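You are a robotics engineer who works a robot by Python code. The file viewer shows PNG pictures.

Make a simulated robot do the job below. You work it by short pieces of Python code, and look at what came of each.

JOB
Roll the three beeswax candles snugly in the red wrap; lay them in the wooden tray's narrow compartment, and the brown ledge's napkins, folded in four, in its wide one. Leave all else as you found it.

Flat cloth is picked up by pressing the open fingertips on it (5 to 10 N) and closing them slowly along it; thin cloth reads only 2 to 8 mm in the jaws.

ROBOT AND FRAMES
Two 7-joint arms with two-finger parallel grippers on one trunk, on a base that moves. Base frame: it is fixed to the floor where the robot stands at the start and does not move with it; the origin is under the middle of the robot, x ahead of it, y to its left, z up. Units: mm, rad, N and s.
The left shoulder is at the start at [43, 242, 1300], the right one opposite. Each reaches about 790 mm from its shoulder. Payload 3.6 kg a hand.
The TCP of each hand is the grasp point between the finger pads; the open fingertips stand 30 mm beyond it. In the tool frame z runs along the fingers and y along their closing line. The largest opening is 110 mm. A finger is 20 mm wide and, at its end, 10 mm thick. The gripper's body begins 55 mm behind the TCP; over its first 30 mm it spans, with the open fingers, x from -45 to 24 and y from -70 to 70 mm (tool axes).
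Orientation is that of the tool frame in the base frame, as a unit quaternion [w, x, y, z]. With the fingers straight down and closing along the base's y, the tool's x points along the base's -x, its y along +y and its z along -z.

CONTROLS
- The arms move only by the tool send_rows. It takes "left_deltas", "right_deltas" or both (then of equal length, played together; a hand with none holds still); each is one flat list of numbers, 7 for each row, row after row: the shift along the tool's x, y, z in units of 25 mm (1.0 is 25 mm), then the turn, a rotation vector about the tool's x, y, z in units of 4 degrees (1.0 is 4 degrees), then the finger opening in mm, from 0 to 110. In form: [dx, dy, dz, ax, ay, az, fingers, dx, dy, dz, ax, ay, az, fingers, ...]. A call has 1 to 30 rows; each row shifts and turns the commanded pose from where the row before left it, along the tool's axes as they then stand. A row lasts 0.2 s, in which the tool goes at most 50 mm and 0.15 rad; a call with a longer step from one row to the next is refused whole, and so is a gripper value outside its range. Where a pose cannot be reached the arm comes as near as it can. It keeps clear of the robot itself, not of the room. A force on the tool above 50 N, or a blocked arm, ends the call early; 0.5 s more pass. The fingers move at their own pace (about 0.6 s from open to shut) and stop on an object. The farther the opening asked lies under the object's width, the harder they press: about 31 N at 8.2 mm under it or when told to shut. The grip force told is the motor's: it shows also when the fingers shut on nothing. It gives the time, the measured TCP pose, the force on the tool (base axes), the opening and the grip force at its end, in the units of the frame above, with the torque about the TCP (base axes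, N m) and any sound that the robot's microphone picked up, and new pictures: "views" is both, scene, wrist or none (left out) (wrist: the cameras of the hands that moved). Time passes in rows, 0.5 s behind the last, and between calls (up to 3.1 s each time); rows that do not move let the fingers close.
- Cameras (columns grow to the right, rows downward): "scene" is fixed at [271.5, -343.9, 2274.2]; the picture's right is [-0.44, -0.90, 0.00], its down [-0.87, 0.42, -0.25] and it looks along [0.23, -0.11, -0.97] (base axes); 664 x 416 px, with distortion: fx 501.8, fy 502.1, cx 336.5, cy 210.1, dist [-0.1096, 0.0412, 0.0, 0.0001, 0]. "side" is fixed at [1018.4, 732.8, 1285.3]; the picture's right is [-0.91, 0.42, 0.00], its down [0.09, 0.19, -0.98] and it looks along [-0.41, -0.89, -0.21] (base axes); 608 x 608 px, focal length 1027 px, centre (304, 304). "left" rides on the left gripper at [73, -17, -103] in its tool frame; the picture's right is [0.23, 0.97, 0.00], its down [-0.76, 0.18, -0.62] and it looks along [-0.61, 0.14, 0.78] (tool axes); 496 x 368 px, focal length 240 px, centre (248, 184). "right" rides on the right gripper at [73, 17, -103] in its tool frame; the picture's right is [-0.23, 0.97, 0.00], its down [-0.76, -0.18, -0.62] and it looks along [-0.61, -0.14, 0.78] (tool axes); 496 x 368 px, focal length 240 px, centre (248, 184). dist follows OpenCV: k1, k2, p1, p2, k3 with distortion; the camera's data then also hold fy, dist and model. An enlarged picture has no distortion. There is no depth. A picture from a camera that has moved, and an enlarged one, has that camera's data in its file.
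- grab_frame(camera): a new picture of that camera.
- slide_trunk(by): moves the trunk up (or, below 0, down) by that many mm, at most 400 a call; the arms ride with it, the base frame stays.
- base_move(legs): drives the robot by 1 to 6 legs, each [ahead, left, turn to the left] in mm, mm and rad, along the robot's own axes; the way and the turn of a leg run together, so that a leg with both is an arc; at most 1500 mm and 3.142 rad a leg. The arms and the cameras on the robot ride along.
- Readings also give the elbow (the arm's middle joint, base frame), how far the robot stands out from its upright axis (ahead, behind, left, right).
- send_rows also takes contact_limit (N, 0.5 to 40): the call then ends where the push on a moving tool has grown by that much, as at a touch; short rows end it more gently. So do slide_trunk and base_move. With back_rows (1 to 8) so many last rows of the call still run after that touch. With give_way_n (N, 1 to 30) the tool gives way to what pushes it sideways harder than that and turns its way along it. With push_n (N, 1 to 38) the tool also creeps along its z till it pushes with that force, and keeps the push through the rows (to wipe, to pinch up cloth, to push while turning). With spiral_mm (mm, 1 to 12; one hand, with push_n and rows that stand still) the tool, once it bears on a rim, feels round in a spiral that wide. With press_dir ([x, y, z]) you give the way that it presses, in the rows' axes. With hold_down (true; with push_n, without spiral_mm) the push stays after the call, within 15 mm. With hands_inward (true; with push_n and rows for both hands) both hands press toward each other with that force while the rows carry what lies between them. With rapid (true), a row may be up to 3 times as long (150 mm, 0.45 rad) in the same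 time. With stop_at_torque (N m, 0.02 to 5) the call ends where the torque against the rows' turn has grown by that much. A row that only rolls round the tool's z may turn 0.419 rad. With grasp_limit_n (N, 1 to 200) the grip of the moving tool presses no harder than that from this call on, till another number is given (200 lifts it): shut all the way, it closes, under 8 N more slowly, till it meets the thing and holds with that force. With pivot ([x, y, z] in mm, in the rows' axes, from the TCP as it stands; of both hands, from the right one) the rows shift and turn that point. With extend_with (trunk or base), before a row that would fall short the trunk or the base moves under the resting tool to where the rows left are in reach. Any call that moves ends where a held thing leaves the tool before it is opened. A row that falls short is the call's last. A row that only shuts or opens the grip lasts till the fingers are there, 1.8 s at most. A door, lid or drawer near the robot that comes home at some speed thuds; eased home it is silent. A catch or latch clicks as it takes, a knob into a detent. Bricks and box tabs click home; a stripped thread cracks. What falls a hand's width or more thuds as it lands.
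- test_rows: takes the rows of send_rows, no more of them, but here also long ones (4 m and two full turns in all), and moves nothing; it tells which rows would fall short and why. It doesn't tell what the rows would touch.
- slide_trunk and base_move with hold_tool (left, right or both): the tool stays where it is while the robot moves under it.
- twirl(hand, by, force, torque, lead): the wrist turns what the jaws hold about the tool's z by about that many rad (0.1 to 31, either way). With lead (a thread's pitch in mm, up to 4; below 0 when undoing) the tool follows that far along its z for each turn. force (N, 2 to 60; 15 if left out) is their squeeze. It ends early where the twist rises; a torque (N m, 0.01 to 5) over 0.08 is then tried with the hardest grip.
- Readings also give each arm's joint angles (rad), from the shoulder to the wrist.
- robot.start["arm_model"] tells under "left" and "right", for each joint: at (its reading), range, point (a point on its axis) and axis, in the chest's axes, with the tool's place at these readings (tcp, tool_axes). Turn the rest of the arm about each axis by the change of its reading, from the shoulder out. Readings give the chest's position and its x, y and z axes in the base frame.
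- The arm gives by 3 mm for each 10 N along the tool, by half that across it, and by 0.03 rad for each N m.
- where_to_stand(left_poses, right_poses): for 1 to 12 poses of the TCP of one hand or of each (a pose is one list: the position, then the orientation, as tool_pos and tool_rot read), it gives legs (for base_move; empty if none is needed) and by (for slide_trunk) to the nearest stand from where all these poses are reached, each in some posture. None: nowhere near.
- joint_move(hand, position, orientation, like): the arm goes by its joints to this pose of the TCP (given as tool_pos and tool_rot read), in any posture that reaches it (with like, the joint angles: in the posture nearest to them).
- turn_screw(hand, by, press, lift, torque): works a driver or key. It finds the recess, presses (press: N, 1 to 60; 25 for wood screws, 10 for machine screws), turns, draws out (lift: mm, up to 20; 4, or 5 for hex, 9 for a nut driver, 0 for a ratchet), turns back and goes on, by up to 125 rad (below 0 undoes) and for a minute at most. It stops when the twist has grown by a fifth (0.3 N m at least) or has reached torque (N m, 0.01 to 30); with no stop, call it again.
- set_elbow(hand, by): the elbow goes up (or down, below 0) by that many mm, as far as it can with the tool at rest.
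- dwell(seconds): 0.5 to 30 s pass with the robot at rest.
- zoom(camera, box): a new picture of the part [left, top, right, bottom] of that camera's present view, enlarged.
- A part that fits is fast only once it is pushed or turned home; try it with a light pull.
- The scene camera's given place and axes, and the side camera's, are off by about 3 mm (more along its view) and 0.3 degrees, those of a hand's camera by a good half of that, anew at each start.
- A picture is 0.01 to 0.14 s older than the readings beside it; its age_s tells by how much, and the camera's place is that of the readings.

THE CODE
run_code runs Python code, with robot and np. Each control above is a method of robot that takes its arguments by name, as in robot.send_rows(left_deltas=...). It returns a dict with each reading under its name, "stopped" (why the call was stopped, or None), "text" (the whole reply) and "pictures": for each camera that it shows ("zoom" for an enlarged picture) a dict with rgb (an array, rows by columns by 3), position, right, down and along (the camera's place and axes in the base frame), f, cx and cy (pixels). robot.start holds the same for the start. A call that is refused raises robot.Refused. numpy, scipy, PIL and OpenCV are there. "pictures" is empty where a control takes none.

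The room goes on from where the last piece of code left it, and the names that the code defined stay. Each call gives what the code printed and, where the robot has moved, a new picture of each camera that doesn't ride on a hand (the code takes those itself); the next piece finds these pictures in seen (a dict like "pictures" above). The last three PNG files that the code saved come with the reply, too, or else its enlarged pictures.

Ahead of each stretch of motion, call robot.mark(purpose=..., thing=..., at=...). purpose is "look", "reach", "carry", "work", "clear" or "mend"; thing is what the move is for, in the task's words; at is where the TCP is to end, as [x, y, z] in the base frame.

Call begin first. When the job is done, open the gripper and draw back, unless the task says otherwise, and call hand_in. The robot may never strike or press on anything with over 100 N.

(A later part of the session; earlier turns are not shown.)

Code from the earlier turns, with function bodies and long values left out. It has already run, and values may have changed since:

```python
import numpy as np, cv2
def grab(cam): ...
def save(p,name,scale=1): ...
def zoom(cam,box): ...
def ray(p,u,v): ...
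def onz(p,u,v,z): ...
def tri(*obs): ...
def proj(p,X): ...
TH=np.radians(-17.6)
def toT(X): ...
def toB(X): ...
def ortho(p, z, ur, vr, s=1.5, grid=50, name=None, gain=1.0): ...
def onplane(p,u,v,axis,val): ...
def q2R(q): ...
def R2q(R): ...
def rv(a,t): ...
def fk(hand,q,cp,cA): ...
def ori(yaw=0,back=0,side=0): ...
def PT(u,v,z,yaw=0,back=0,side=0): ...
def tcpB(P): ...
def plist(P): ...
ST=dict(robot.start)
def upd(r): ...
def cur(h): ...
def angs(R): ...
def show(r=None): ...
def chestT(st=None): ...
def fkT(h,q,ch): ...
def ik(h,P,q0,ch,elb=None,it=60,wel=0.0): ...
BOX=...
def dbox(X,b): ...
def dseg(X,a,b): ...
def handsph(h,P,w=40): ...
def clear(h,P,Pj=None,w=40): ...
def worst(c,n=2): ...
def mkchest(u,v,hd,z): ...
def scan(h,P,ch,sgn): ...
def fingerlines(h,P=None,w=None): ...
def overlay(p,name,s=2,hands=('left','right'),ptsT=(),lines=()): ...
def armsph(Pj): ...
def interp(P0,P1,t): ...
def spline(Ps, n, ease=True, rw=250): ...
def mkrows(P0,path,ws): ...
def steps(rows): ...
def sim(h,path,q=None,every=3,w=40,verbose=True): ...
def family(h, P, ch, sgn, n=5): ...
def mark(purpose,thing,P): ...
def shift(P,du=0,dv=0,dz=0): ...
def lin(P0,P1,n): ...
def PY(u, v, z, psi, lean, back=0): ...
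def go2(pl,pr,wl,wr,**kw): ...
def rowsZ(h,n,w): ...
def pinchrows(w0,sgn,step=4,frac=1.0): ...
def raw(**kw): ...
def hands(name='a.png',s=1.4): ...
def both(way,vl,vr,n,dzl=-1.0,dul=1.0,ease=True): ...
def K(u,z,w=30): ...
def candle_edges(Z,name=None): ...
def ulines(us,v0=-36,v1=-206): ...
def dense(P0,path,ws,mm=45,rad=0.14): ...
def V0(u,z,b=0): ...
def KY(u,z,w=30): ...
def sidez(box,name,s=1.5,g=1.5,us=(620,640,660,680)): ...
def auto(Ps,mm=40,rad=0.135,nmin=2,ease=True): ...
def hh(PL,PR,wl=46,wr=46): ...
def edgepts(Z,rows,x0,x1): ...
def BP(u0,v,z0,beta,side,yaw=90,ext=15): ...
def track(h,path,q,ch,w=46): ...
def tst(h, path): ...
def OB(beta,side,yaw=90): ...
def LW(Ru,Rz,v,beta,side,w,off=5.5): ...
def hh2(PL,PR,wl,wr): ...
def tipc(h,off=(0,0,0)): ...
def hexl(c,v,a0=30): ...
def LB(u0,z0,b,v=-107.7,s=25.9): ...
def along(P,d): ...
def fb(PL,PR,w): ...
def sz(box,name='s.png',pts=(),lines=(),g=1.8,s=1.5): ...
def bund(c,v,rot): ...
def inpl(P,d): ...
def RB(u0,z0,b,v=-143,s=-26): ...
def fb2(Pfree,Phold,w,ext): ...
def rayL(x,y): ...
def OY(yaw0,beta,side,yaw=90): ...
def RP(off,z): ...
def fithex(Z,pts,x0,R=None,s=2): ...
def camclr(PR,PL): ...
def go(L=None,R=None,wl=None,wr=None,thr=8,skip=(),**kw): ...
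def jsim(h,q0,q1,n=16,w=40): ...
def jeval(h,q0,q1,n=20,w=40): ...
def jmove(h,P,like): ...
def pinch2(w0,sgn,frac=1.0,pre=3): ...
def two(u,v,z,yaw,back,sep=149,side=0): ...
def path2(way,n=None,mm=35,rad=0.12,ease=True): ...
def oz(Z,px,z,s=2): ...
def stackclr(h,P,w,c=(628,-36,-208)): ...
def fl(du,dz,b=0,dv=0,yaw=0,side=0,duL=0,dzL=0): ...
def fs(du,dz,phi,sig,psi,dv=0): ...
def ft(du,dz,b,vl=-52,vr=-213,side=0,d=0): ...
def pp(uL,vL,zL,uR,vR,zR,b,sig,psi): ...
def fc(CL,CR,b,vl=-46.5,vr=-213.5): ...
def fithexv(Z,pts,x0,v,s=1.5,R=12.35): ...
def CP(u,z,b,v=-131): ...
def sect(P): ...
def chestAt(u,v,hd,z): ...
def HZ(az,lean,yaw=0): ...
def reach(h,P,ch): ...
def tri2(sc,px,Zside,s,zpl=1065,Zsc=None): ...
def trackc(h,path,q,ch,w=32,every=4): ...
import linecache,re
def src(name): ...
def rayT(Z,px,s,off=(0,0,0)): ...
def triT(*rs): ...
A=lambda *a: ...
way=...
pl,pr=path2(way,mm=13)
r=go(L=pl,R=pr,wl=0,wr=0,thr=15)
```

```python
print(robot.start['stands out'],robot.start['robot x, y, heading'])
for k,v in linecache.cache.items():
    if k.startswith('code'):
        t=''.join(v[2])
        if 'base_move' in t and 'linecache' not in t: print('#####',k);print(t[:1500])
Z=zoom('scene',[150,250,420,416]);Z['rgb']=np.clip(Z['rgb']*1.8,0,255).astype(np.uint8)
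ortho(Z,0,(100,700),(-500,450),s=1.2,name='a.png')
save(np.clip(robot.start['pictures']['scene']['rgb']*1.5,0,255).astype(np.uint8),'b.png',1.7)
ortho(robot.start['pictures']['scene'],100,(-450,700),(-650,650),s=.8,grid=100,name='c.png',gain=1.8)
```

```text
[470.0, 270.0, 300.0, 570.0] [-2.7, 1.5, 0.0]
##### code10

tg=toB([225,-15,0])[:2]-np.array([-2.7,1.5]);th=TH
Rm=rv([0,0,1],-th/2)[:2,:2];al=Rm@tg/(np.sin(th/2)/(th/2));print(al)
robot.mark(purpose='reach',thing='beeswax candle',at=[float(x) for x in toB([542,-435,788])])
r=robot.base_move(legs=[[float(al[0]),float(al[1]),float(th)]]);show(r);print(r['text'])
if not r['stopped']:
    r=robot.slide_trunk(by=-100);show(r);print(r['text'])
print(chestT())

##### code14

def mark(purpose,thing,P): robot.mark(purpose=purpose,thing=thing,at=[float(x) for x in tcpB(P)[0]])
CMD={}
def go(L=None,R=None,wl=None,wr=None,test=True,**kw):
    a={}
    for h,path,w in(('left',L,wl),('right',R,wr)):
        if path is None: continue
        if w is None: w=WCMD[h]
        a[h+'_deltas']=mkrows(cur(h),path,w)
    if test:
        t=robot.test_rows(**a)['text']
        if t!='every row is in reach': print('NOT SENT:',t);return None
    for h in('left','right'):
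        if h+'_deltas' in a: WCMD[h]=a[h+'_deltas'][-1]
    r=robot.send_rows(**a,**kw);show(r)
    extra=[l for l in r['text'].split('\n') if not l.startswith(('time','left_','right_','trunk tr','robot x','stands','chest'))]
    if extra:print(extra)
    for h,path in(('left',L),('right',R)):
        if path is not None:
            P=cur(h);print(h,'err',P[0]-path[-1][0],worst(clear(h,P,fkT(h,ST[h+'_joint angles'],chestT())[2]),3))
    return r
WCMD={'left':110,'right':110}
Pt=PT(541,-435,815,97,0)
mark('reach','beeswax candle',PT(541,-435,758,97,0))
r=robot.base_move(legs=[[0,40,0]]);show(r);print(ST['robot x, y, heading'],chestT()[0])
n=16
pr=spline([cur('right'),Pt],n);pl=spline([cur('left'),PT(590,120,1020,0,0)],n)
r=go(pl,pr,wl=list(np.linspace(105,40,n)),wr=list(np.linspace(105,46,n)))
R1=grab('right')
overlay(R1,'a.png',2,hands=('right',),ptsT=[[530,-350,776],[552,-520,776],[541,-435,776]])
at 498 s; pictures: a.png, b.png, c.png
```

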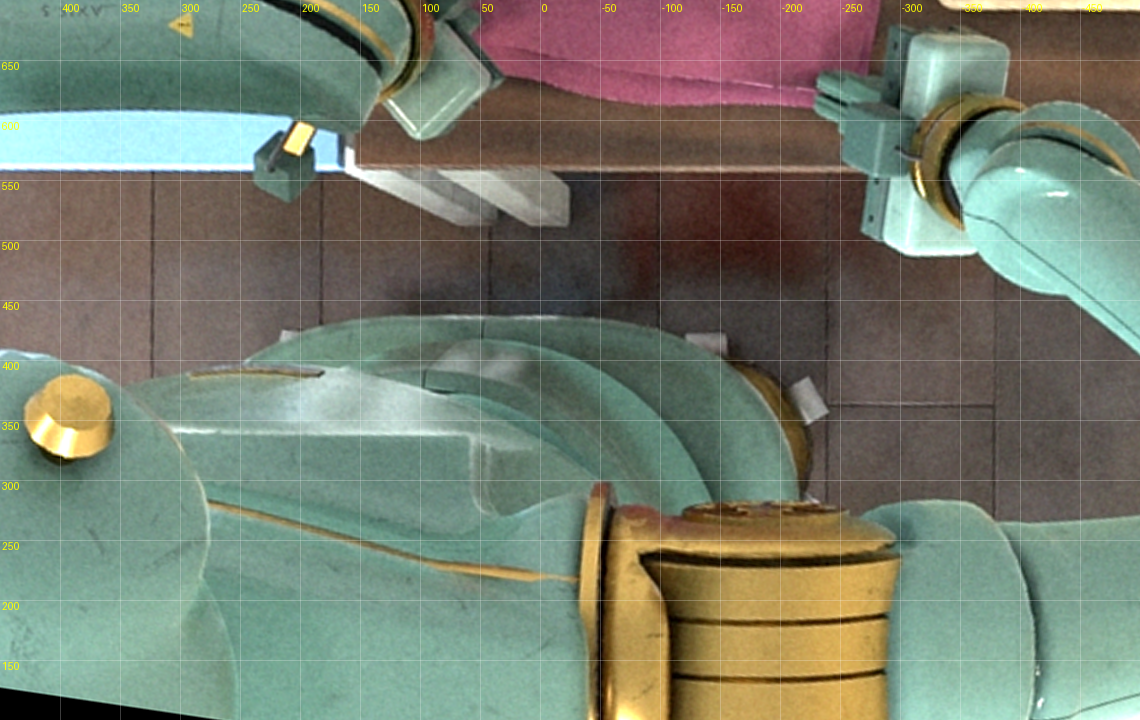

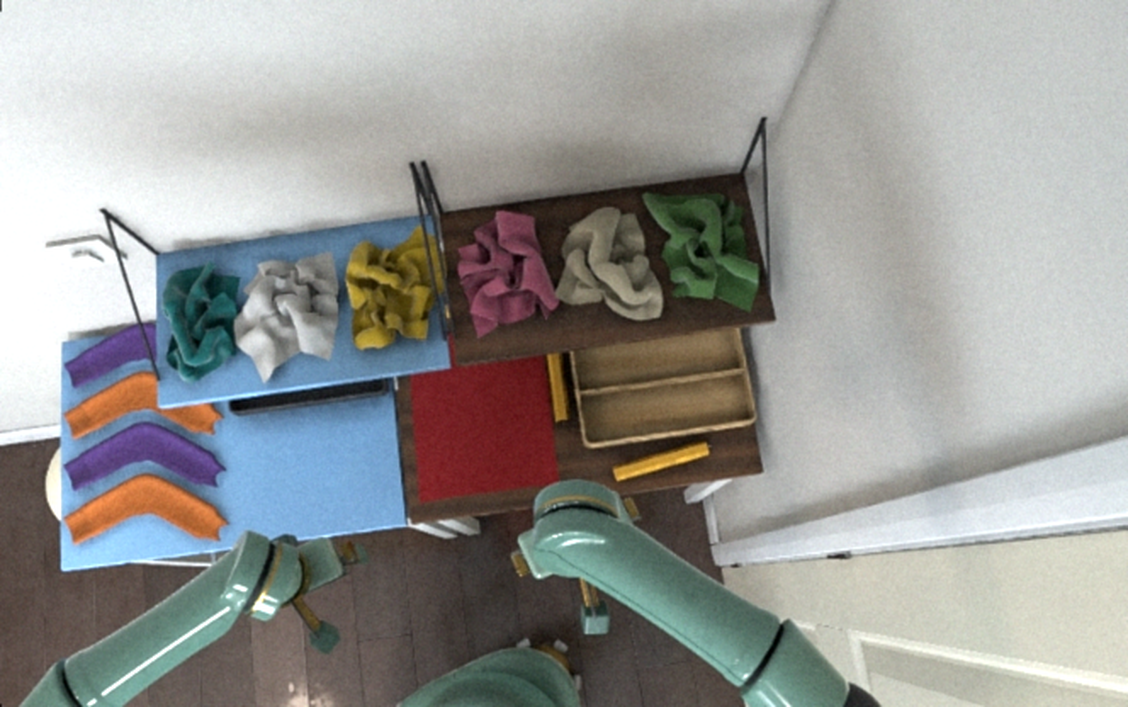

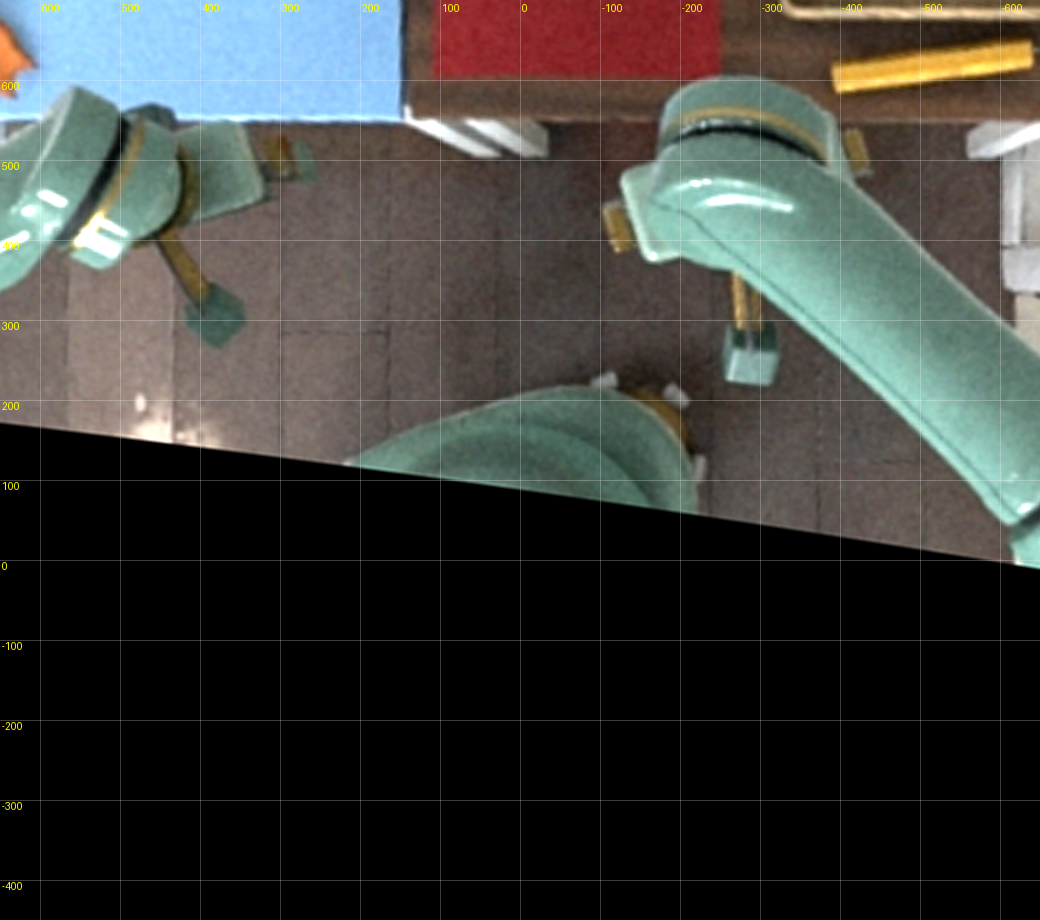

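```python
PL=(A(567,-23.5,763.5),ori(-50,11,10));PR=(A(529,-239.5,774),OB(22,-30,83))
print(np.linalg.norm(PL[0]+A(3,-10,1)-PR[0]))
mark('work','fold the pink napkin in half',PL)
r=go(L=lin(cur('left'),PL,2),R=lin(cur('right'),PR,2),wl=0,wr=0,skip=('table',))
mark('clear','pink napkin',PL)
b=np.radians(15)
r=raw(left_deltas=sum([[0,0,0,0,0,0,float(w)] for w in(0,12,16,20,24)],[]),push_n=3,press_dir=[float(np.sin(b)),0,float(np.cos(b))])
PL2=shift(cur('left'),0,0,40);PR2=(A(512,-252,812),OB(18,-26,88))
r=go(L=[cur('left')]+spline([cur('left'),PL2],3),R=[cur('right')]+spline([cur('right'),(A(520,-249,790),OB(20,-28,85)),PR2],3),wl=[24,24,28,32],wr=[16,16,24,32],skip=('table',))
hands('a.png')
sz([170,400,430,608],'b.png',g=1.6,s=1.5)
ortho(zoom('scene',[225,205,365,315]),757,(470,740),(-320,50),s=2.6,name='c.png',gain=1.4)
```

```text
210.2552020759534
stopped: None t 499.1
l tip [567.6 -23.5 763.5] yaw/back/side [-50.  11.  10.] w 1.8 gf 31.4 F [-0.1 -0.3  0.1] elb [ 490.  282. 1079.] q [0.86, 0.14, -1.74, 1.47, 0.96, -1.3, 1.1]
r tip [ 528.8 -240.3  774.2] yaw/back/side [ 94.9  18.9 -32.3] w 1.8 gf 21.1 F [0.5 0.4 0.2] elb [ 296. -488. 1148.] q [0.14, 1.13, -1.04, 1.8, 1.25, -0.33, -1.06]
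["left joints allow a turn about the tool's z of: [4.538, -2.443]", "right joints allow a turn about the tool's z of: [4.189, -4.712]"]
left err [ 0.6 -0.   0. ] [('table', (79, 'h27')), ('ledge', (121, 'h0')), ('bin', (133, 'h23'))]
right err [-0.2 -0.8  0.2] [('tray', (59, 'h9')), ('table', (68, 'h3')), ('frame', (87, 'a9'))]
stopped: None t 500.5
l tip [567.5 -23.4 760.6] yaw/back/side [-50.   11.    9.9] w 23.8 gf 0.2 F [0.3 0.1 2. ] elb [ 489.  281. 1078.] q [0.86, 0.14, -1.74, 1.46, 0.96, -1.29, 1.09]
r tip [ 528.5 -240.3  774.3] yaw/back/side [ 94.8  19.  -32.1] w 1.8 gf 21.2 F [0.4 0.3 0.1] elb [ 296. -488. 1148.] q [0.14, 1.13, -1.04, 1.8, 1.25, -0.33, -1.06]
[]
stopped: None t 502.1
l tip [568.  -23.4 800.5] yaw/back/side [-50.2  10.9   9.9] w 31.8 gf 0.0 F [-0.1 -0.3 -0.1] elb [ 500.  292. 1091.] q [0.91, 0.17, -1.71, 1.6, 1.03, -1.42, 1.16]
r tip [ 513.1 -251.8  811.9] yaw/back/side [ 96.   16.1 -27. ] w 31.8 gf 0.0 F [0.1 0.1 0. ] elb [ 289. -505. 1181.] q [0.08, 1.25, -0.95, 1.99, 1.07, -0.51, -0.77]
["left joints allow a turn about the tool's z of: [4.538, -2.443]", "right joints allow a turn about the tool's z of: [4.014, -3.84]"]
left err [ 0.6 -0.  -0.1] [('ledge', (113, 'h0')), ('table', (116, 'h27')), ('bin', (152, 'h23'))]
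right err [ 1.1  0.2 -0.1] [('frame', (74, 'a9')), ('wallR', (75, 'a9')), ('tray', (102, 'h9'))]
at 502 s; pictures: scene, side, a.png, b.png, c.png
```

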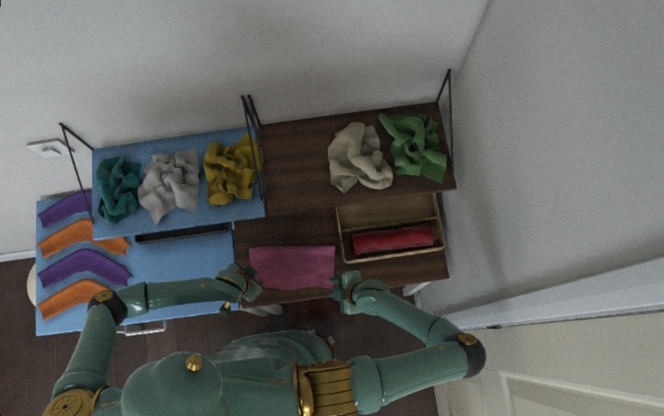

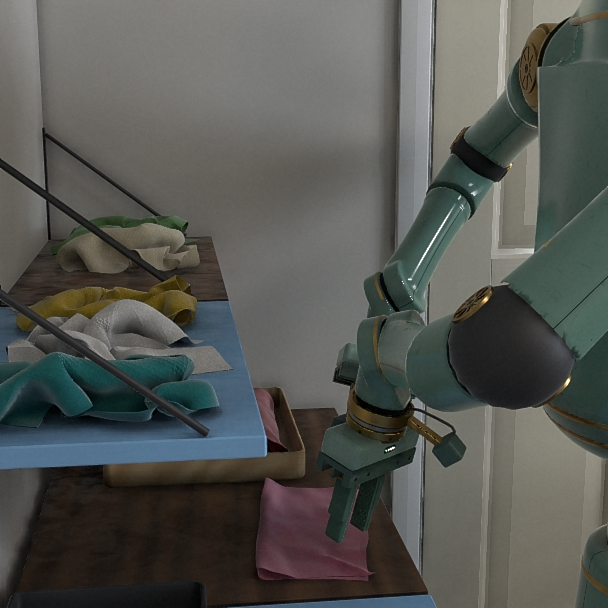

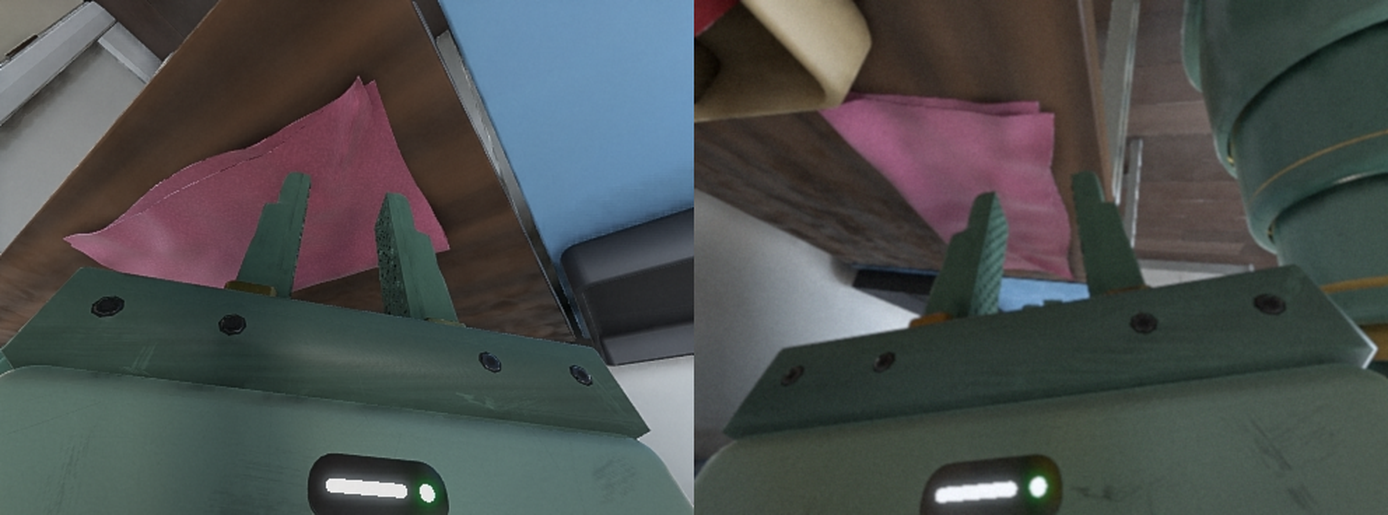

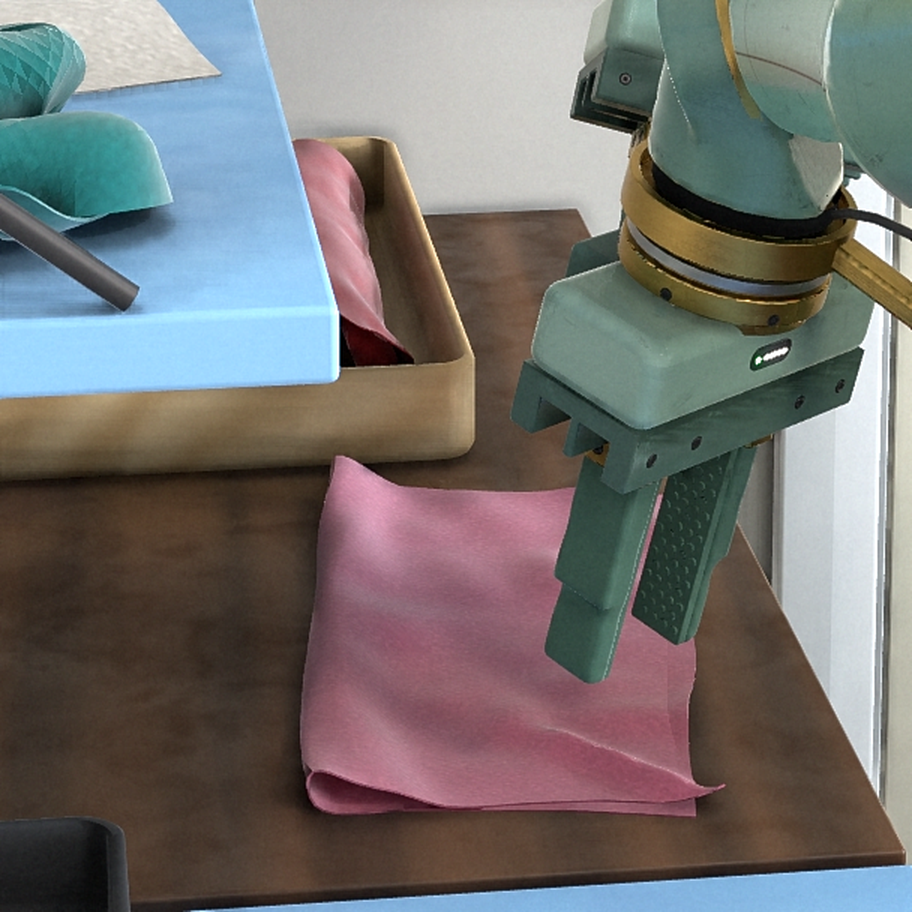

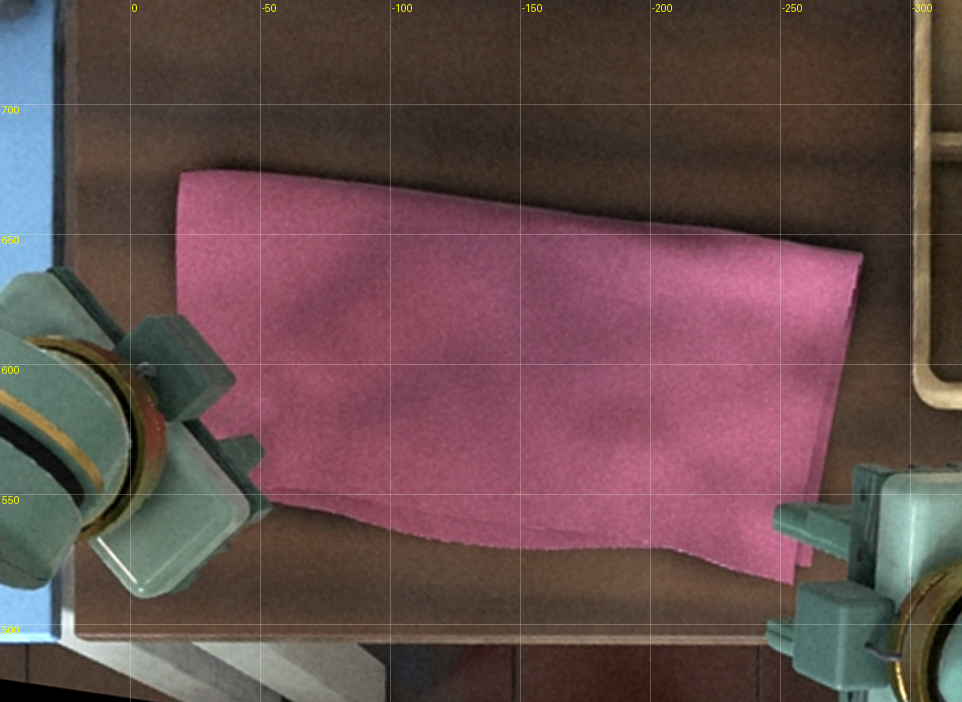

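```python
BOX['tray']=([580,-611,755],[870,-300,800]);BOX['roll']=([600,-590,755],[665,-325,812])
def pair(u,v,z,yaw,beta,sl,sr,sep=80,dz=0):
    # yaw: 0 = hands in line along u (left near), -90 = side by side (left on the left)
    c=A(u,v,z);e=A(np.cos(np.radians(yaw)),np.sin(np.radians(yaw)),0)
    Rz=rv([0,0,1],np.radians(yaw+90))
    return (c-e*sep/2+A(-3,6,-1+dz),Rz@OB(beta,sl,-90)),(c+e*sep/2,Rz@OB(beta,sr,90))
PLp,PRp=pair(599,-138,764,-7.4,0,26,3,78)
print(PLp[0],angs(PLp[1]),PRp[0],angs(PRp[1]),hh(shift(PLp,3,-6,1),PRp,32,32))
S2=chestAt(225,10,-21,1200)
def path2from(L0,R0,way,**k):
    global cur
    c0=cur
    try:
        cur=lambda h:L0 if h=='left' else R0
        return path2(way,**k)
    finally: cur=c0
wayP=[pair(599,-138,815,-9,0,26,3,78),pair(590,-160,875,-45,0,26,0,78),pair(590,-215,915,-85,12,26,0,78),
      pair(650,-320,915,-90,45,28,0,78),pair(730,-385,885,-90,64,30,2,78),pair(790,-390,865,-90,68,30,2,78),
      pair(775,-390,830,-90,52,30,2,78),pair(750,-390,803,-90,36,30,2,78),pair(726,-390,790,-90,27,30,2,78)]
pl,pr=path2from(PLp,PRp,wayP,mm=30);print(len(pl))
qL0,e,Pj=reach('left',PLp,S2);print(qL0.round(2),e,Pj[3].round())
qR0,e,Pj=ik('right',PRp,np.array([0.5,1.0,-0.9,1.6,1.4,-1.0,-2.2]),S2);print(qR0.round(2),e,Pj[3].round(),worst(clear('right',PRp,Pj,32)))
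qL=trackc('left',pl,qL0,S2,w=3);qR=trackc('right',pr,qR0,S2,w=3)
print(min(hh(shift(a,3,-6,1),b,3,3)[0] for a,b in zip(pl,pr)))
```

```text
[ 557.3 -127.   763. ] [-8.2 25.8  3.6] [ 637.7 -143.   764. ] [172.6   3.    0.4] (26, 5, 5)
41
[ 0.6  0.1 -1.3  1.8  0.8 -2.3  2.4] 0.00028998107173940893 [507. 168. 915.]
[ 0.9  0.1 -1.2  1.5  1.4 -2.  -1.6] 4.600383181679829e-05 [ 412. -336.  984.] [('ledge', (27, 'h0')), ('rod', (70, 'h0'))]
0 [ 557. -127.  776.] e0 elb [503. 167. 914.] [0.56, 0.1, -1.28, 1.87, 0.86, -2.37, 2.38]
4 [ 558. -126.  825.] e0 elb [493. 162. 911.] [0.52, 0.07, -1.18, 2.02, 1.0, -2.6, 2.34]
8 [ 558. -126.  856.] e0 elb [529. 178. 926.] [0.62, 0.16, -1.19, 2.16, 1.14, -2.53, 2.09]
12 [ 561. -129.  884.] e0 elb [568. 193. 950.] [0.75, 0.25, -1.19, 2.24, 1.24, -2.36, 1.73]
16 [ 575. -155.  910.] e0 elb [597. 181. 977.] [0.88, 0.25, -1.17, 2.2, 1.3, -2.22, 1.25]
20 [ 606. -212.  914.] e0 elb [600. 142. 988.] [0.95, 0.14, -1.27, 2.02, 1.0, -2.07, 0.88]
24 [ 666. -297.  910.] e0 elb [ 604.   84. 1023.] [1.11, -0.02, -1.51, 1.62, 0.55, -1.73, 0.7]
28 [ 756. -343.  877.] e0 elb [ 593.   42. 1046.] [1.21, -0.17, -1.72, 1.07, 0.2, -1.27, 0.71]
32 [ 777. -345.  838.] e0 elb [ 588.   33. 1050.] [1.21, -0.2, -1.73, 0.89, 0.29, -1.02, 0.63]
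36 [ 753. -345.  807.] e0 elb [ 591.   35. 1051.] [1.21, -0.19, -1.67, 0.87, 0.6, -0.92, 0.45]
40 [ 723. -345.  789.] e0 elb [ 591.   36. 1049.] [1.2, -0.19, -1.62, 0.87, 0.84, -0.9, 0.33]
left min [('roll', (21, 'h7', 34)), ('tray', (23, 'h9', 34)), ('ledge', (34, 'a9', 24))]
0 [ 638. -143.  777.] e0 elb [ 415. -339.  988.] [0.95, 0.14, -1.23, 1.5, 1.43, -2.01, -1.52]
4 [ 637. -146.  826.] e0 elb [ 428. -351. 1008.] [1.03, 0.16, -1.22, 1.6, 1.61, -2.16, -1.28]
8 [ 627. -167.  857.] e0 elb [ 431. -377. 1030.] [1.11, 0.23, -1.23, 1.69, 1.78, -2.23, -0.88]
12 [ 613. -198.  885.] e0 elb [ 418. -416. 1052.] [1.18, 0.37, -1.23, 1.83, 1.87, -2.21, -0.5]
16 [ 596. -234.  911.] e0 elb [ 384. -460. 1065.] [1.18, 0.55, -1.2, 2.04, 1.81, -2.13, -0.13]
20 [ 609. -298.  915.] e0 elb [ 304. -494. 1043.] [0.95, 0.78, -1.0, 2.2, 1.37, -1.83, -0.23]
24 [ 668. -381.  911.] e0 elb [ 238. -503. 1029.] [0.69, 0.91, -0.82, 2.07, 0.81, -1.13, -0.6]
28 [ 759. -427.  878.] e0 elb [ 274. -467.  992.] [0.68, 0.7, -0.8, 1.61, 0.44, -0.57, -0.82]
32 [ 780. -429.  839.] e0 elb [ 315. -464. 1009.] [0.85, 0.65, -0.97, 1.42, 0.65, -0.64, -0.89]
36 [ 756. -429.  808.] e0 elb [ 336. -469. 1029.] [0.98, 0.64, -1.09, 1.37, 0.99, -0.94, -0.93]
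40 [ 726. -429.  790.] e0 elb [ 345. -470. 1037.] [1.03, 0.63, -1.14, 1.34, 1.19, -1.17, -0.92]
right min [('ledge', (8, 'h3', 9)), ('roll', (22, 'h23', 33)), ('tray', (34, 'h23', 33))]
25
at 502 s; pictures: none, as the robot has not moved
```

```python
def baseT():
    x,y,h=ST['robot x, y, heading'];p=toT(A(x,y,0));return p[0],p[1],np.degrees(h-TH)
def legto(u,v,hd):
    u0,v0,h0=baseT();th=np.radians(hd-h0);d=rv([0,0,1],-np.radians(h0)-th/2)[:2,:2]@A(u-u0,v-v0)
    if abs(th)>1e-3:d=d/(np.sin(th/2)/(th/2))
    return [float(d[0]),float(d[1]),float(th)]
print(baseT(),legto(225,10,-21))
mark('reach','pink napkin, middle of the folded strip',PLp)
r=robot.base_move(legs=[legto(225,10,-21)]);show(r);print(baseT())
if not r['stopped']:
    r=robot.slide_trunk(by=-100,hold_tool='both');show(r);print(chestT()[0],S2[0])
```

```text
(np.float64(225.38717906914619), np.float64(23.028232916414446), np.float64(0.06749146899681208)) [1.997156190825641, -12.954658923127663, -0.36769709126981126]
stopped: None t 503.8
l tip [ 527.9 -156.3  800.1] yaw/back/side [-71.2   6.5  13.2] w 31.8 gf 0.1 F [-0.2 -0.2  0.2] elb [ 578.  162. 1091.] q [0.91, 0.17, -1.71, 1.59, 1.04, -1.42, 1.16]
r tip [ 394.2 -349.4  811.8] yaw/back/side [ 75.2  24.6 -19.8] w 31.8 gf 0.0 F [0.3 0.3 0.2] elb [  93. -505. 1181.] q [0.08, 1.25, -0.95, 1.99, 1.07, -0.5, -0.77]
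(np.float64(229.32865487186837), np.float64(17.87898360252844), np.float64(-21.131946950843652))
stopped: None t 506.0
l tip [ 526.3 -156.2  801. ] yaw/back/side [-71.1   6.6  13.2] w 31.8 gf 0.0 F [-0.1 -0.3  0.1] elb [ 628.  155. 1021.] q [1.1, 0.21, -1.64, 1.93, 1.28, -1.76, 1.43]
r tip [ 393.2 -349.3  812.6] yaw/back/side [ 75.2  24.9 -19.8] w 31.8 gf 0.1 F [0.2 0.1 0.3] elb [ 107. -536. 1179.] q [-0.02, 1.58, -0.75, 2.35, 0.96, -0.49, -0.46]
[ 270.1   -5.3 1202.5] [ 272.2   -8.1 1200. ]
at 506 s; pictures: scene, side
```

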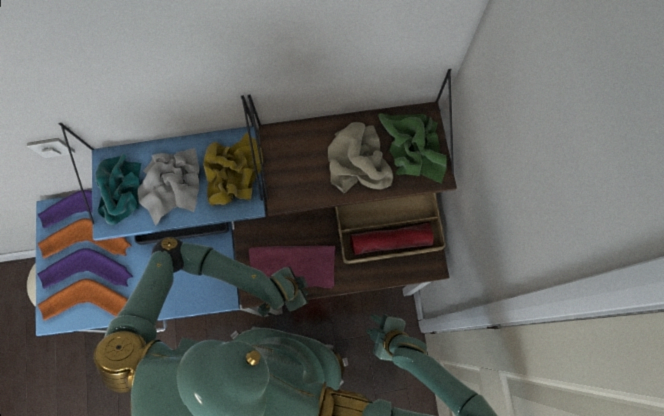

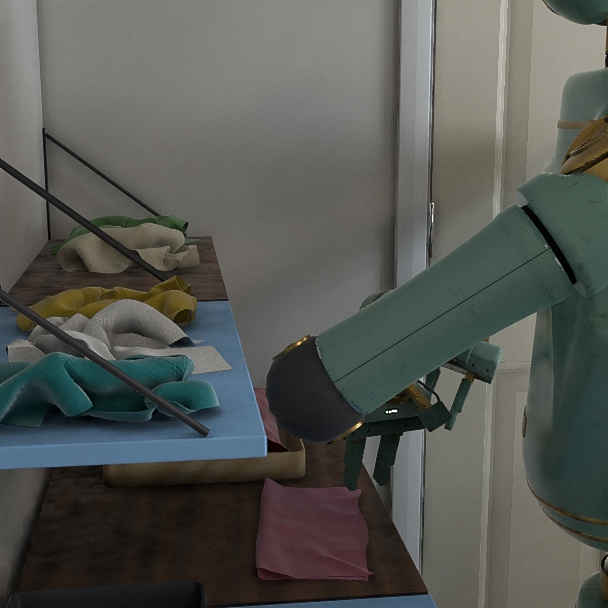

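```python
ch=chestT();qL=np.array(ST['left_joint angles']);qR=np.array(ST['right_joint angles'])
Pj=fkT('left',qL,ch)[2];print(Pj.round(),worst(clear('left',cur('left'),Pj)))
ortho(zoom('scene',[120,195,260,305]),1035,(540,760),(0,320),s=3,name='a.png',gain=1.2)
HL,HR=pair(599,-138,790,-7.4,0,26,3,78)
way=[((A(540,-142,800),ori(-45,15,10)),(A(520,-290,830),OB(14,-14,115))),((A(552,-131,797),ori(-20,22,6)),(A(618,-205,815),OB(5,-5,155))),(HL,HR)]
pl,pr=path2(way,mm=35);print(len(pl))
q1=sim('left',pl,every=3,w=32);q2=sim('right',pr,every=3,w=32)
print([hh(shift(a,3,-6,1),b,32,32)[0] for a,b in zip(pl,pr)])
pl2,pr2=path2from(HL,HR,wayP,mm=30)
trackc('left',pl2,q1,ch,w=3);trackc('right',pr2,q2,ch,w=3)
```

```text
[[ 351.  150. 1200.]
 [ 375.  214. 1200.]
 [ 453.  204. 1148.]
 [ 626.  155. 1021.]
 [ 599.   63. 1007.]
 [ 501. -106. 1014.]
 [ 507. -118.  961.]] [('ledge', (13, 'a9')), ('table', (116, 'h27'))]
20
0 [ 527. -155.  801.] e0 elb [ 625.  155. 1020.] [1.09, 0.21, -1.64, 1.93, 1.27, -1.78, 1.46] [('ledge', (14, 'a9')), ('table', (116, 'h27'))]
3 [ 531. -151.  801.] e0 elb [ 623.  155. 1018.] [1.08, 0.2, -1.64, 1.94, 1.25, -1.83, 1.62] [('ledge', (16, 'a9')), ('table', (116, 'h27'))]
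6 [ 536. -146.  800.] e0 elb [ 620.  154. 1014.] [1.07, 0.2, -1.65, 1.95, 1.24, -1.91, 1.84] [('ledge', (20, 'a9')), ('table', (114, 'h27'))]
9 [ 542. -140.  800.] e0 elb [ 616.  151. 1009.] [1.05, 0.18, -1.65, 1.95, 1.24, -2.01, 2.08] [('ledge', (26, 'a9')), ('table', (113, 'h27'))]
12 [ 548. -135.  799.] e0 elb [ 610.  149. 1002.] [1.02, 0.17, -1.64, 1.94, 1.24, -2.12, 2.34] [('ledge', (33, 'a9')), ('table', (111, 'h27'))]
15 [ 553. -130.  796.] e0 elb [603. 146. 995.] [1.0, 0.15, -1.64, 1.92, 1.24, -2.21, 2.56] [('ledge', (42, 'a9')), ('table', (108, 'h27'))]
18 [ 556. -128.  791.] e0 elb [596. 144. 988.] [0.97, 0.14, -1.64, 1.89, 1.23, -2.27, 2.72] [('ledge', (52, 'a9')), ('table', (101, 'h27'))]
19 [ 557. -127.  789.] e0 elb [594. 143. 987.] [0.96, 0.13, -1.64, 1.88, 1.22, -2.28, 2.75] [('ledge', (54, 'a9')), ('table', (99, 'h27'))]
left min [('ledge', (14, 'a9', 0)), ('table', (99, 'h27', 19)), ('tray', (147, 'h7', 19)), ('rod', (149, 'a9', 0))]
0 [ 402. -347.  815.] e0 elb [ 106. -534. 1168.] [0.0, 1.54, -0.72, 2.35, 1.05, -0.57, -0.54] [('wallR', (46, 'a9')), ('frame', (146, 'a14'))]
3 [ 437. -334.  822.] e0 elb [ 117. -526. 1113.] [0.17, 1.34, -0.68, 2.33, 1.28, -0.95, -0.74] [('wallR', (54, 'a9')), ('frame', (140, 'a13'))]
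6 [ 484. -311.  829.] e0 elb [ 168. -510. 1049.] [0.42, 1.08, -0.76, 2.26, 1.42, -1.38, -0.85] [('wallR', (70, 'a9')), ('frame', (131, 'a12'))]
9 [ 536. -280.  830.] e0 elb [ 248. -484. 1013.] [0.67, 0.83, -0.91, 2.12, 1.5, -1.7, -0.98] [('wallR', (96, 'a9')), ('frame', (112, 'a9'))]
12 [ 590. -240.  823.] e0 elb [ 329. -443. 1002.] [0.85, 0.57, -1.05, 1.9, 1.55, -1.9, -1.15] [('ledge', (77, 'h0')), ('roll', (94, 'h25'))]
15 [ 622. -197.  813.] e0 elb [ 383. -397. 1001.] [0.95, 0.35, -1.15, 1.71, 1.54, -2.0, -1.32] [('ledge', (34, 'h0')), ('tray', (99, 'h25'))]
18 [ 636. -154.  795.] e0 elb [ 412. -353.  999.] [0.97, 0.19, -1.23, 1.56, 1.48, -2.02, -1.47] [('ledge', (17, 'h0')), ('rod', (64, 'h0'))]
19 [ 638. -143.  790.] e0 elb [ 417. -341.  998.] [0.97, 0.15, -1.25, 1.52, 1.47, -2.02, -1.5] [('ledge', (15, 'h0')), ('rod', (59, 'h0'))]
right min [('ledge', (15, 'h0', 19)), ('wallR', (46, 'a9', 0)), ('rod', (59, 'h0', 19)), ('roll', (91, 'h25', 13))]
[181, 172, 163, 153, 141, 128, 114, 100, 86, 74, 64, 57, 52, 48, 47, 39, 32, 28, 26, 26]
0 [ 557. -126.  802.] e0 elb [597. 143. 990.] [0.97, 0.14, -1.63, 1.92, 1.27, -2.33, 2.77]
4 [ 558. -126.  838.] e0 elb [ 614.  153. 1007.] [1.04, 0.19, -1.6, 2.05, 1.32, -2.33, 2.61]
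8 [ 559. -126.  864.] e0 elb [ 632.  177. 1024.] [1.09, 0.28, -1.56, 2.18, 1.28, -2.15, 2.22]
12 [ 563. -133.  892.] e0 elb [ 648.  190. 1047.] [1.17, 0.34, -1.53, 2.23, 1.28, -1.99, 1.77]
16 [ 580. -164.  913.] e0 elb [ 658.  183. 1068.] [1.25, 0.33, -1.48, 2.15, 1.31, -1.82, 1.22]
20 [ 619. -234.  914.] e0 elb [ 645.  120. 1070.] [1.28, 0.12, -1.6, 1.92, 1.0, -1.84, 1.04]
24 [ 685. -316.  902.] e0 elb [ 619.   57. 1080.] [1.32, -0.09, -1.78, 1.46, 0.6, -1.58, 0.89]
28 [ 781. -345.  869.] e0 elb [ 590.   22. 1076.] [1.31, -0.24, -1.97, 0.9, 0.3, -1.15, 0.86]
32 [ 771. -345.  828.] e0 elb [ 590.   23. 1075.] [1.3, -0.24, -1.94, 0.85, 0.49, -0.94, 0.73]
36 [ 747. -345.  802.] e0 elb [ 593.   25. 1076.] [1.3, -0.23, -1.88, 0.83, 0.79, -0.82, 0.52]
39 [ 723. -345.  789.] e0 elb [ 593.   27. 1074.] [1.29, -0.22, -1.84, 0.83, 0.97, -0.79, 0.41]
left min [('ledge', (-14, 'a9', 14)), ('roll', (21, 'h7', 33)), ('tray', (23, 'h9', 33))]
0 [ 638. -143.  803.] e0 elb [ 420. -344. 1003.] [0.99, 0.15, -1.24, 1.55, 1.51, -2.06, -1.46]
4 [ 635. -151.  839.] e0 elb [ 429. -358. 1022.] [1.06, 0.18, -1.24, 1.62, 1.66, -2.17, -1.16]
8 [ 623. -176.  865.] e0 elb [ 427. -386. 1043.] [1.14, 0.27, -1.25, 1.71, 1.81, -2.21, -0.79]
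12 [ 608. -206.  893.] e0 elb [ 408. -427. 1060.] [1.18, 0.42, -1.24, 1.87, 1.85, -2.16, -0.43]
16 [ 594. -246.  914.] e0 elb [ 370. -468. 1071.] [1.17, 0.6, -1.2, 2.06, 1.77, -2.08, -0.07]
20 [ 622. -320.  915.] e0 elb [ 279. -498. 1044.] [0.88, 0.83, -0.96, 2.19, 1.21, -1.64, -0.36]
24 [ 687. -400.  903.] e0 elb [ 236. -497. 1028.] [0.67, 0.89, -0.83, 1.96, 0.7, -0.94, -0.67]
28 [ 784. -429.  870.] e0 elb [ 296. -453.  994.] [0.74, 0.63, -0.84, 1.45, 0.41, -0.46, -0.85]
32 [ 774. -429.  829.] e0 elb [ 322. -465. 1021.] [0.91, 0.65, -1.05, 1.38, 0.75, -0.69, -0.9]
36 [ 750. -429.  803.] e0 elb [ 341. -467. 1038.] [1.01, 0.63, -1.15, 1.33, 1.06, -0.97, -0.94]
39 [ 726. -429.  790.] e0 elb [ 346. -467. 1044.] [1.04, 0.63, -1.18, 1.32, 1.2, -1.14, -0.93]
right min [('ledge', (8, 'h3', 8)), ('roll', (22, 'h23', 32)), ('tray', (34, 'h23', 32))]
at 506 s; pictures: a.png
```

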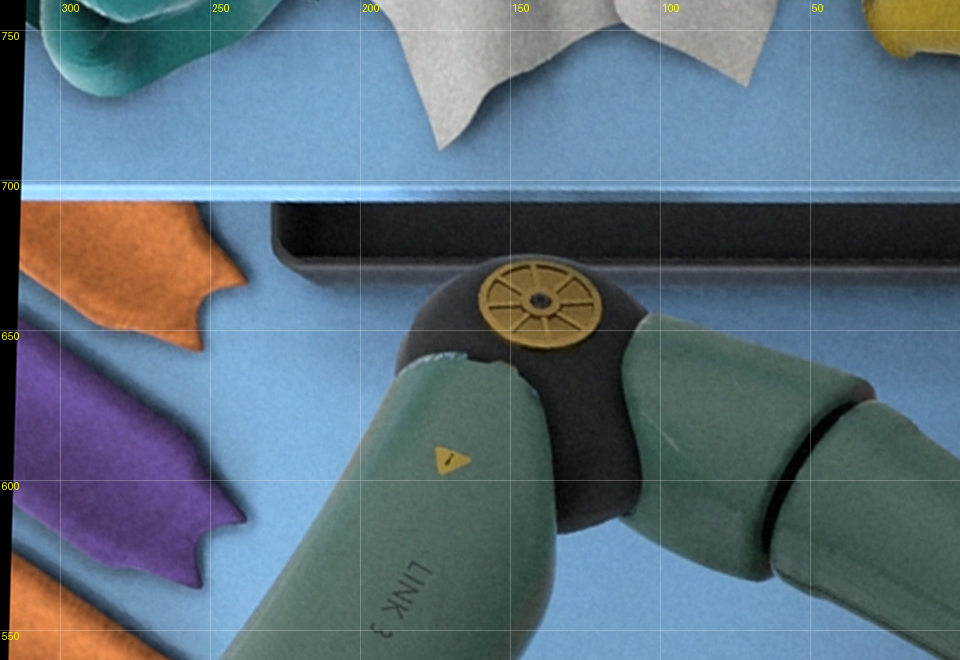

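```python
mark('reach','pink napkin, middle of the folded strip',PLp)
r=robot.set_elbow(hand='left',by=-45);show(r)
HL,HR=pair(598,-138,782,-7.4,0,26,5,78)
way=[((A(540,-142,800),ori(-45,15,10)),(A(520,-290,828),OB(14,-14,115))),((A(552,-131,793),ori(-20,22,6)),(A(612,-205,808),OB(7,-5,155))),(HL,HR)]
pl,pr=path2(way,mm=35);print(len(pl))
q1=sim('left',pl,every=30,w=32);q2=sim('right',pr,every=30,w=32)
r=go(L=pl,R=pr,wl=32,wr=32,thr=15)
if r is not None:
    hands('a.png')
    ortho(grab('left'),758,(490,690),(-240,-40),s=4,grid=20,name='b.png',gain=1.4)
    ortho(grab('right'),758,(520,720),(-250,-50),s=4,grid=20,name='c.png',gain=1.4)
```

```text
stopped: None t 506.9
l tip [ 527.2 -156.2  799.9] yaw/back/side [-71.2   6.4  13.1] w 31.8 gf 0.0 F [-0.2 -0.1  0. ] elb [591. 166. 977.] q [0.89, 0.2, -1.44, 1.93, 1.24, -1.95, 1.34]
r tip [ 393.8 -349.7  812.2] yaw/back/side [ 75.2  24.8 -19.9] w 31.8 gf 0.0 F [ 0.3  0.3 -0.1] elb [ 107. -536. 1180.] q [-0.02, 1.58, -0.75, 2.35, 0.96, -0.49, -0.46]
20
0 [ 528. -155.  800.] e0 elb [590. 167. 976.] [0.88, 0.2, -1.44, 1.93, 1.23, -1.96, 1.37] [('ledge', (62, 'a9')), ('table', (115, 'h27'))]
19 [ 556. -127.  781.] e0 elb [530. 163. 932.] [0.66, 0.12, -1.38, 1.87, 0.98, -2.38, 2.51] [('table', (91, 'h27')), ('ledge', (135, 'a9'))]
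left min [('ledge', (62, 'a9', 0)), ('table', (91, 'h27', 19)), ('tray', (143, 'h7', 19)), ('roll', (167, 'h7', 19))]
0 [ 402. -347.  814.] e0 elb [ 107. -534. 1168.] [0.0, 1.54, -0.72, 2.34, 1.05, -0.57, -0.55] [('wallR', (46, 'a9')), ('frame', (145, 'a14'))]
19 [ 637. -143.  782.] e0 elb [ 411. -343.  992.] [0.94, 0.16, -1.25, 1.54, 1.39, -1.99, -1.52] [('ledge', (26, 'h0')), ('rod', (70, 'h0'))]
right min [('ledge', (26, 'h0', 19)), ('wallR', (46, 'a9', 0)), ('rod', (70, 'h0', 19)), ('roll', (88, 'h25', 13))]
stopped: None t 511.3
l tip [ 555.9 -127.3  781.3] yaw/back/side [-8.5 26.   3.4] w 31.8 gf 0.0 F [-0.1 -0.3  0.2] elb [525. 162. 930.] q [0.64, 0.11, -1.37, 1.87, 0.96, -2.39, 2.5]
r tip [ 635.8 -142.   781. ] yaw/back/side [173.    4.8   0.6] w 31.8 gf 0.0 F [0.2 0.3 0.2] elb [ 416. -348.  999.] q [0.98, 0.17, -1.3, 1.54, 1.42, -1.95, -1.51]
["left joints allow a turn about the tool's z of: [5.934, -1.047]", "right joints allow a turn about the tool's z of: [4.712, -1.396]"]
left err [-0.5 -0.3  0.3] [('table', (91, 'h27')), ('ledge', (141, 'a9')), ('tray', (143, 'h7'))]
right err [-0.9  1.1 -1. ] [('ledge', (27, 'h0')), ('rod', (71, 'h0')), ('table', (100, 'h27'))]
at 511 s; pictures: scene, side, a.png, b.png, c.png
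```

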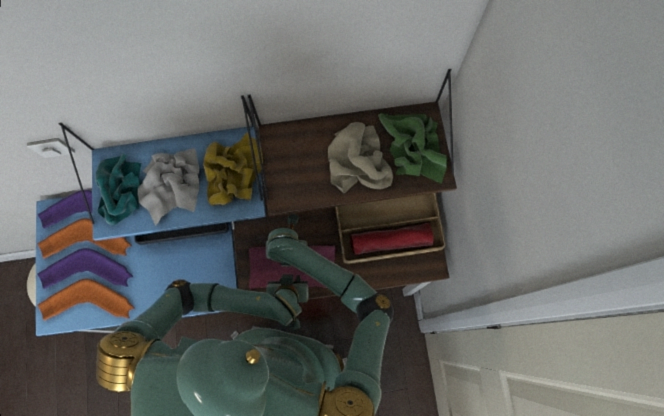

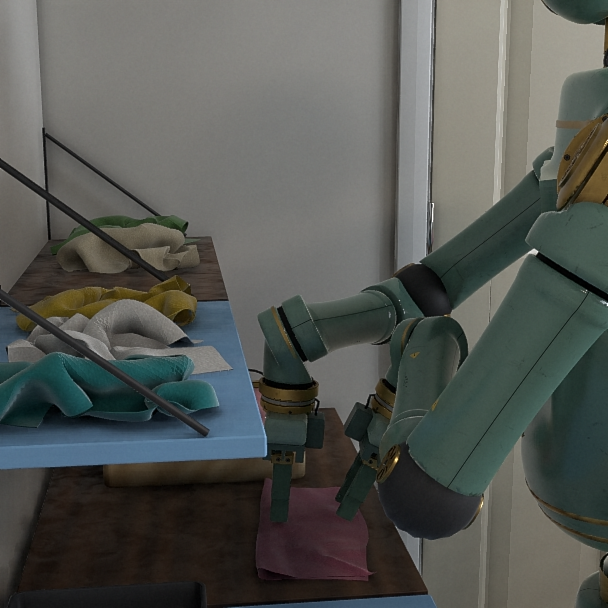

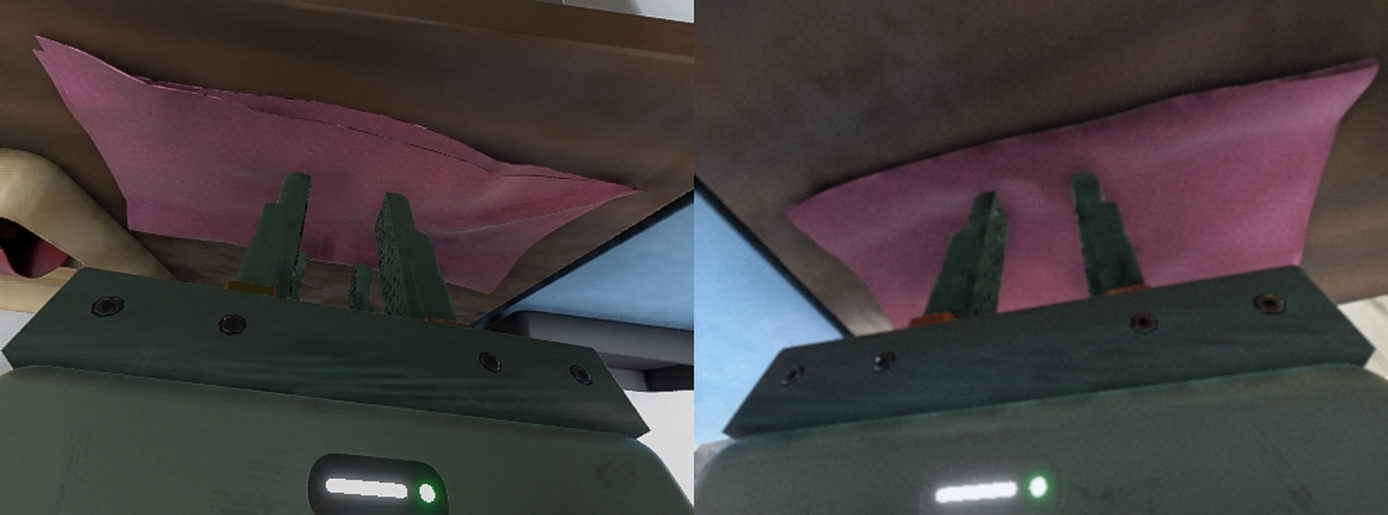

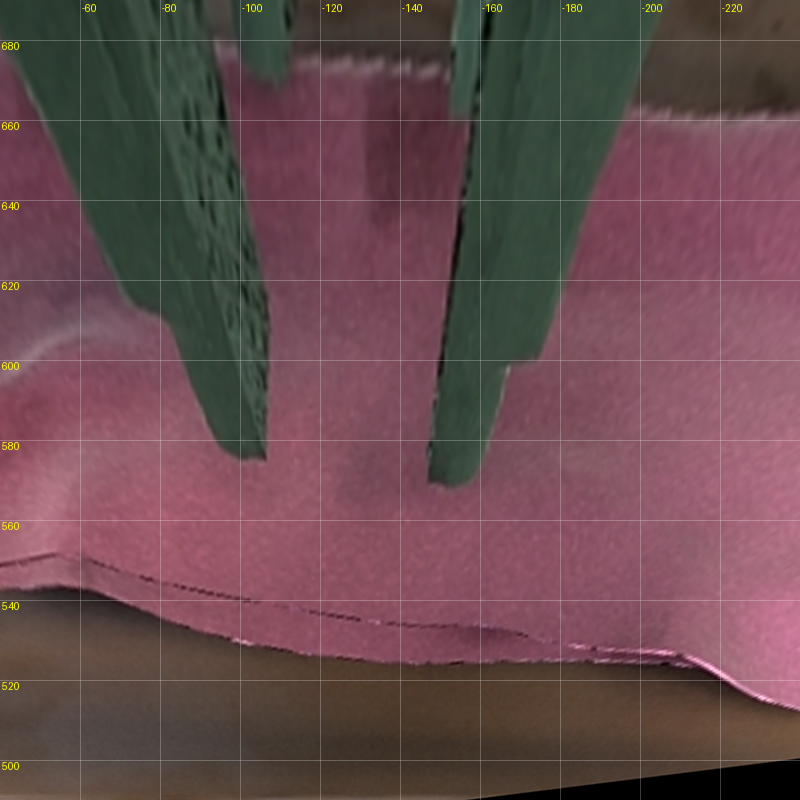

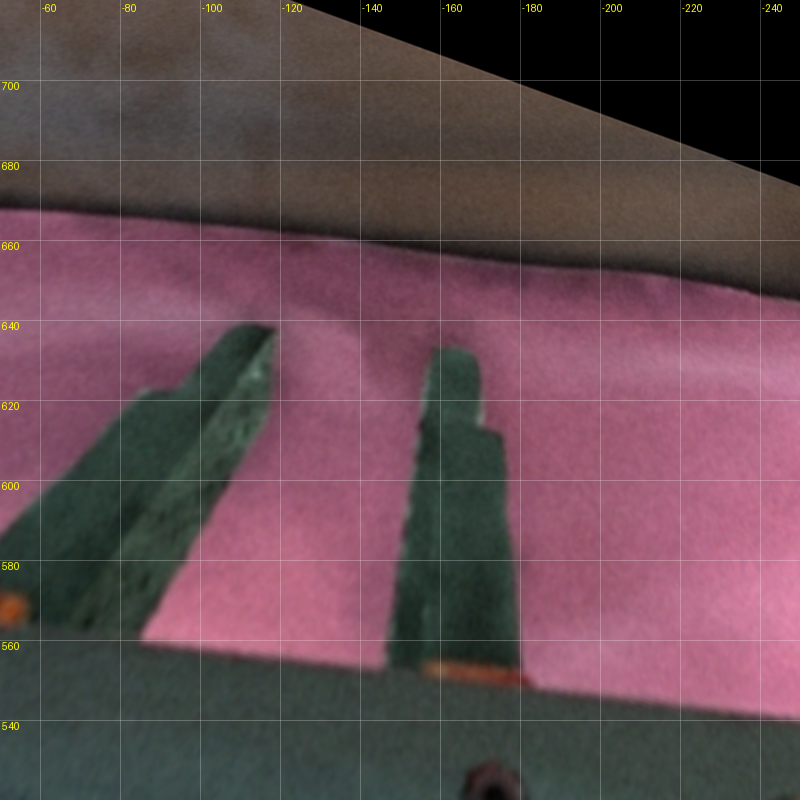

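```python
pL=grab('left');pR=grab('right')
ortho(pL,757,(490,700),(-300,30),s=3,grid=20,name='b.png',gain=1.4)
ortho(pR,764,(500,710),(-310,20),s=3,grid=20,name='c.png',gain=1.4)
```

```text
at 511 s; pictures: b.png, c.png
```

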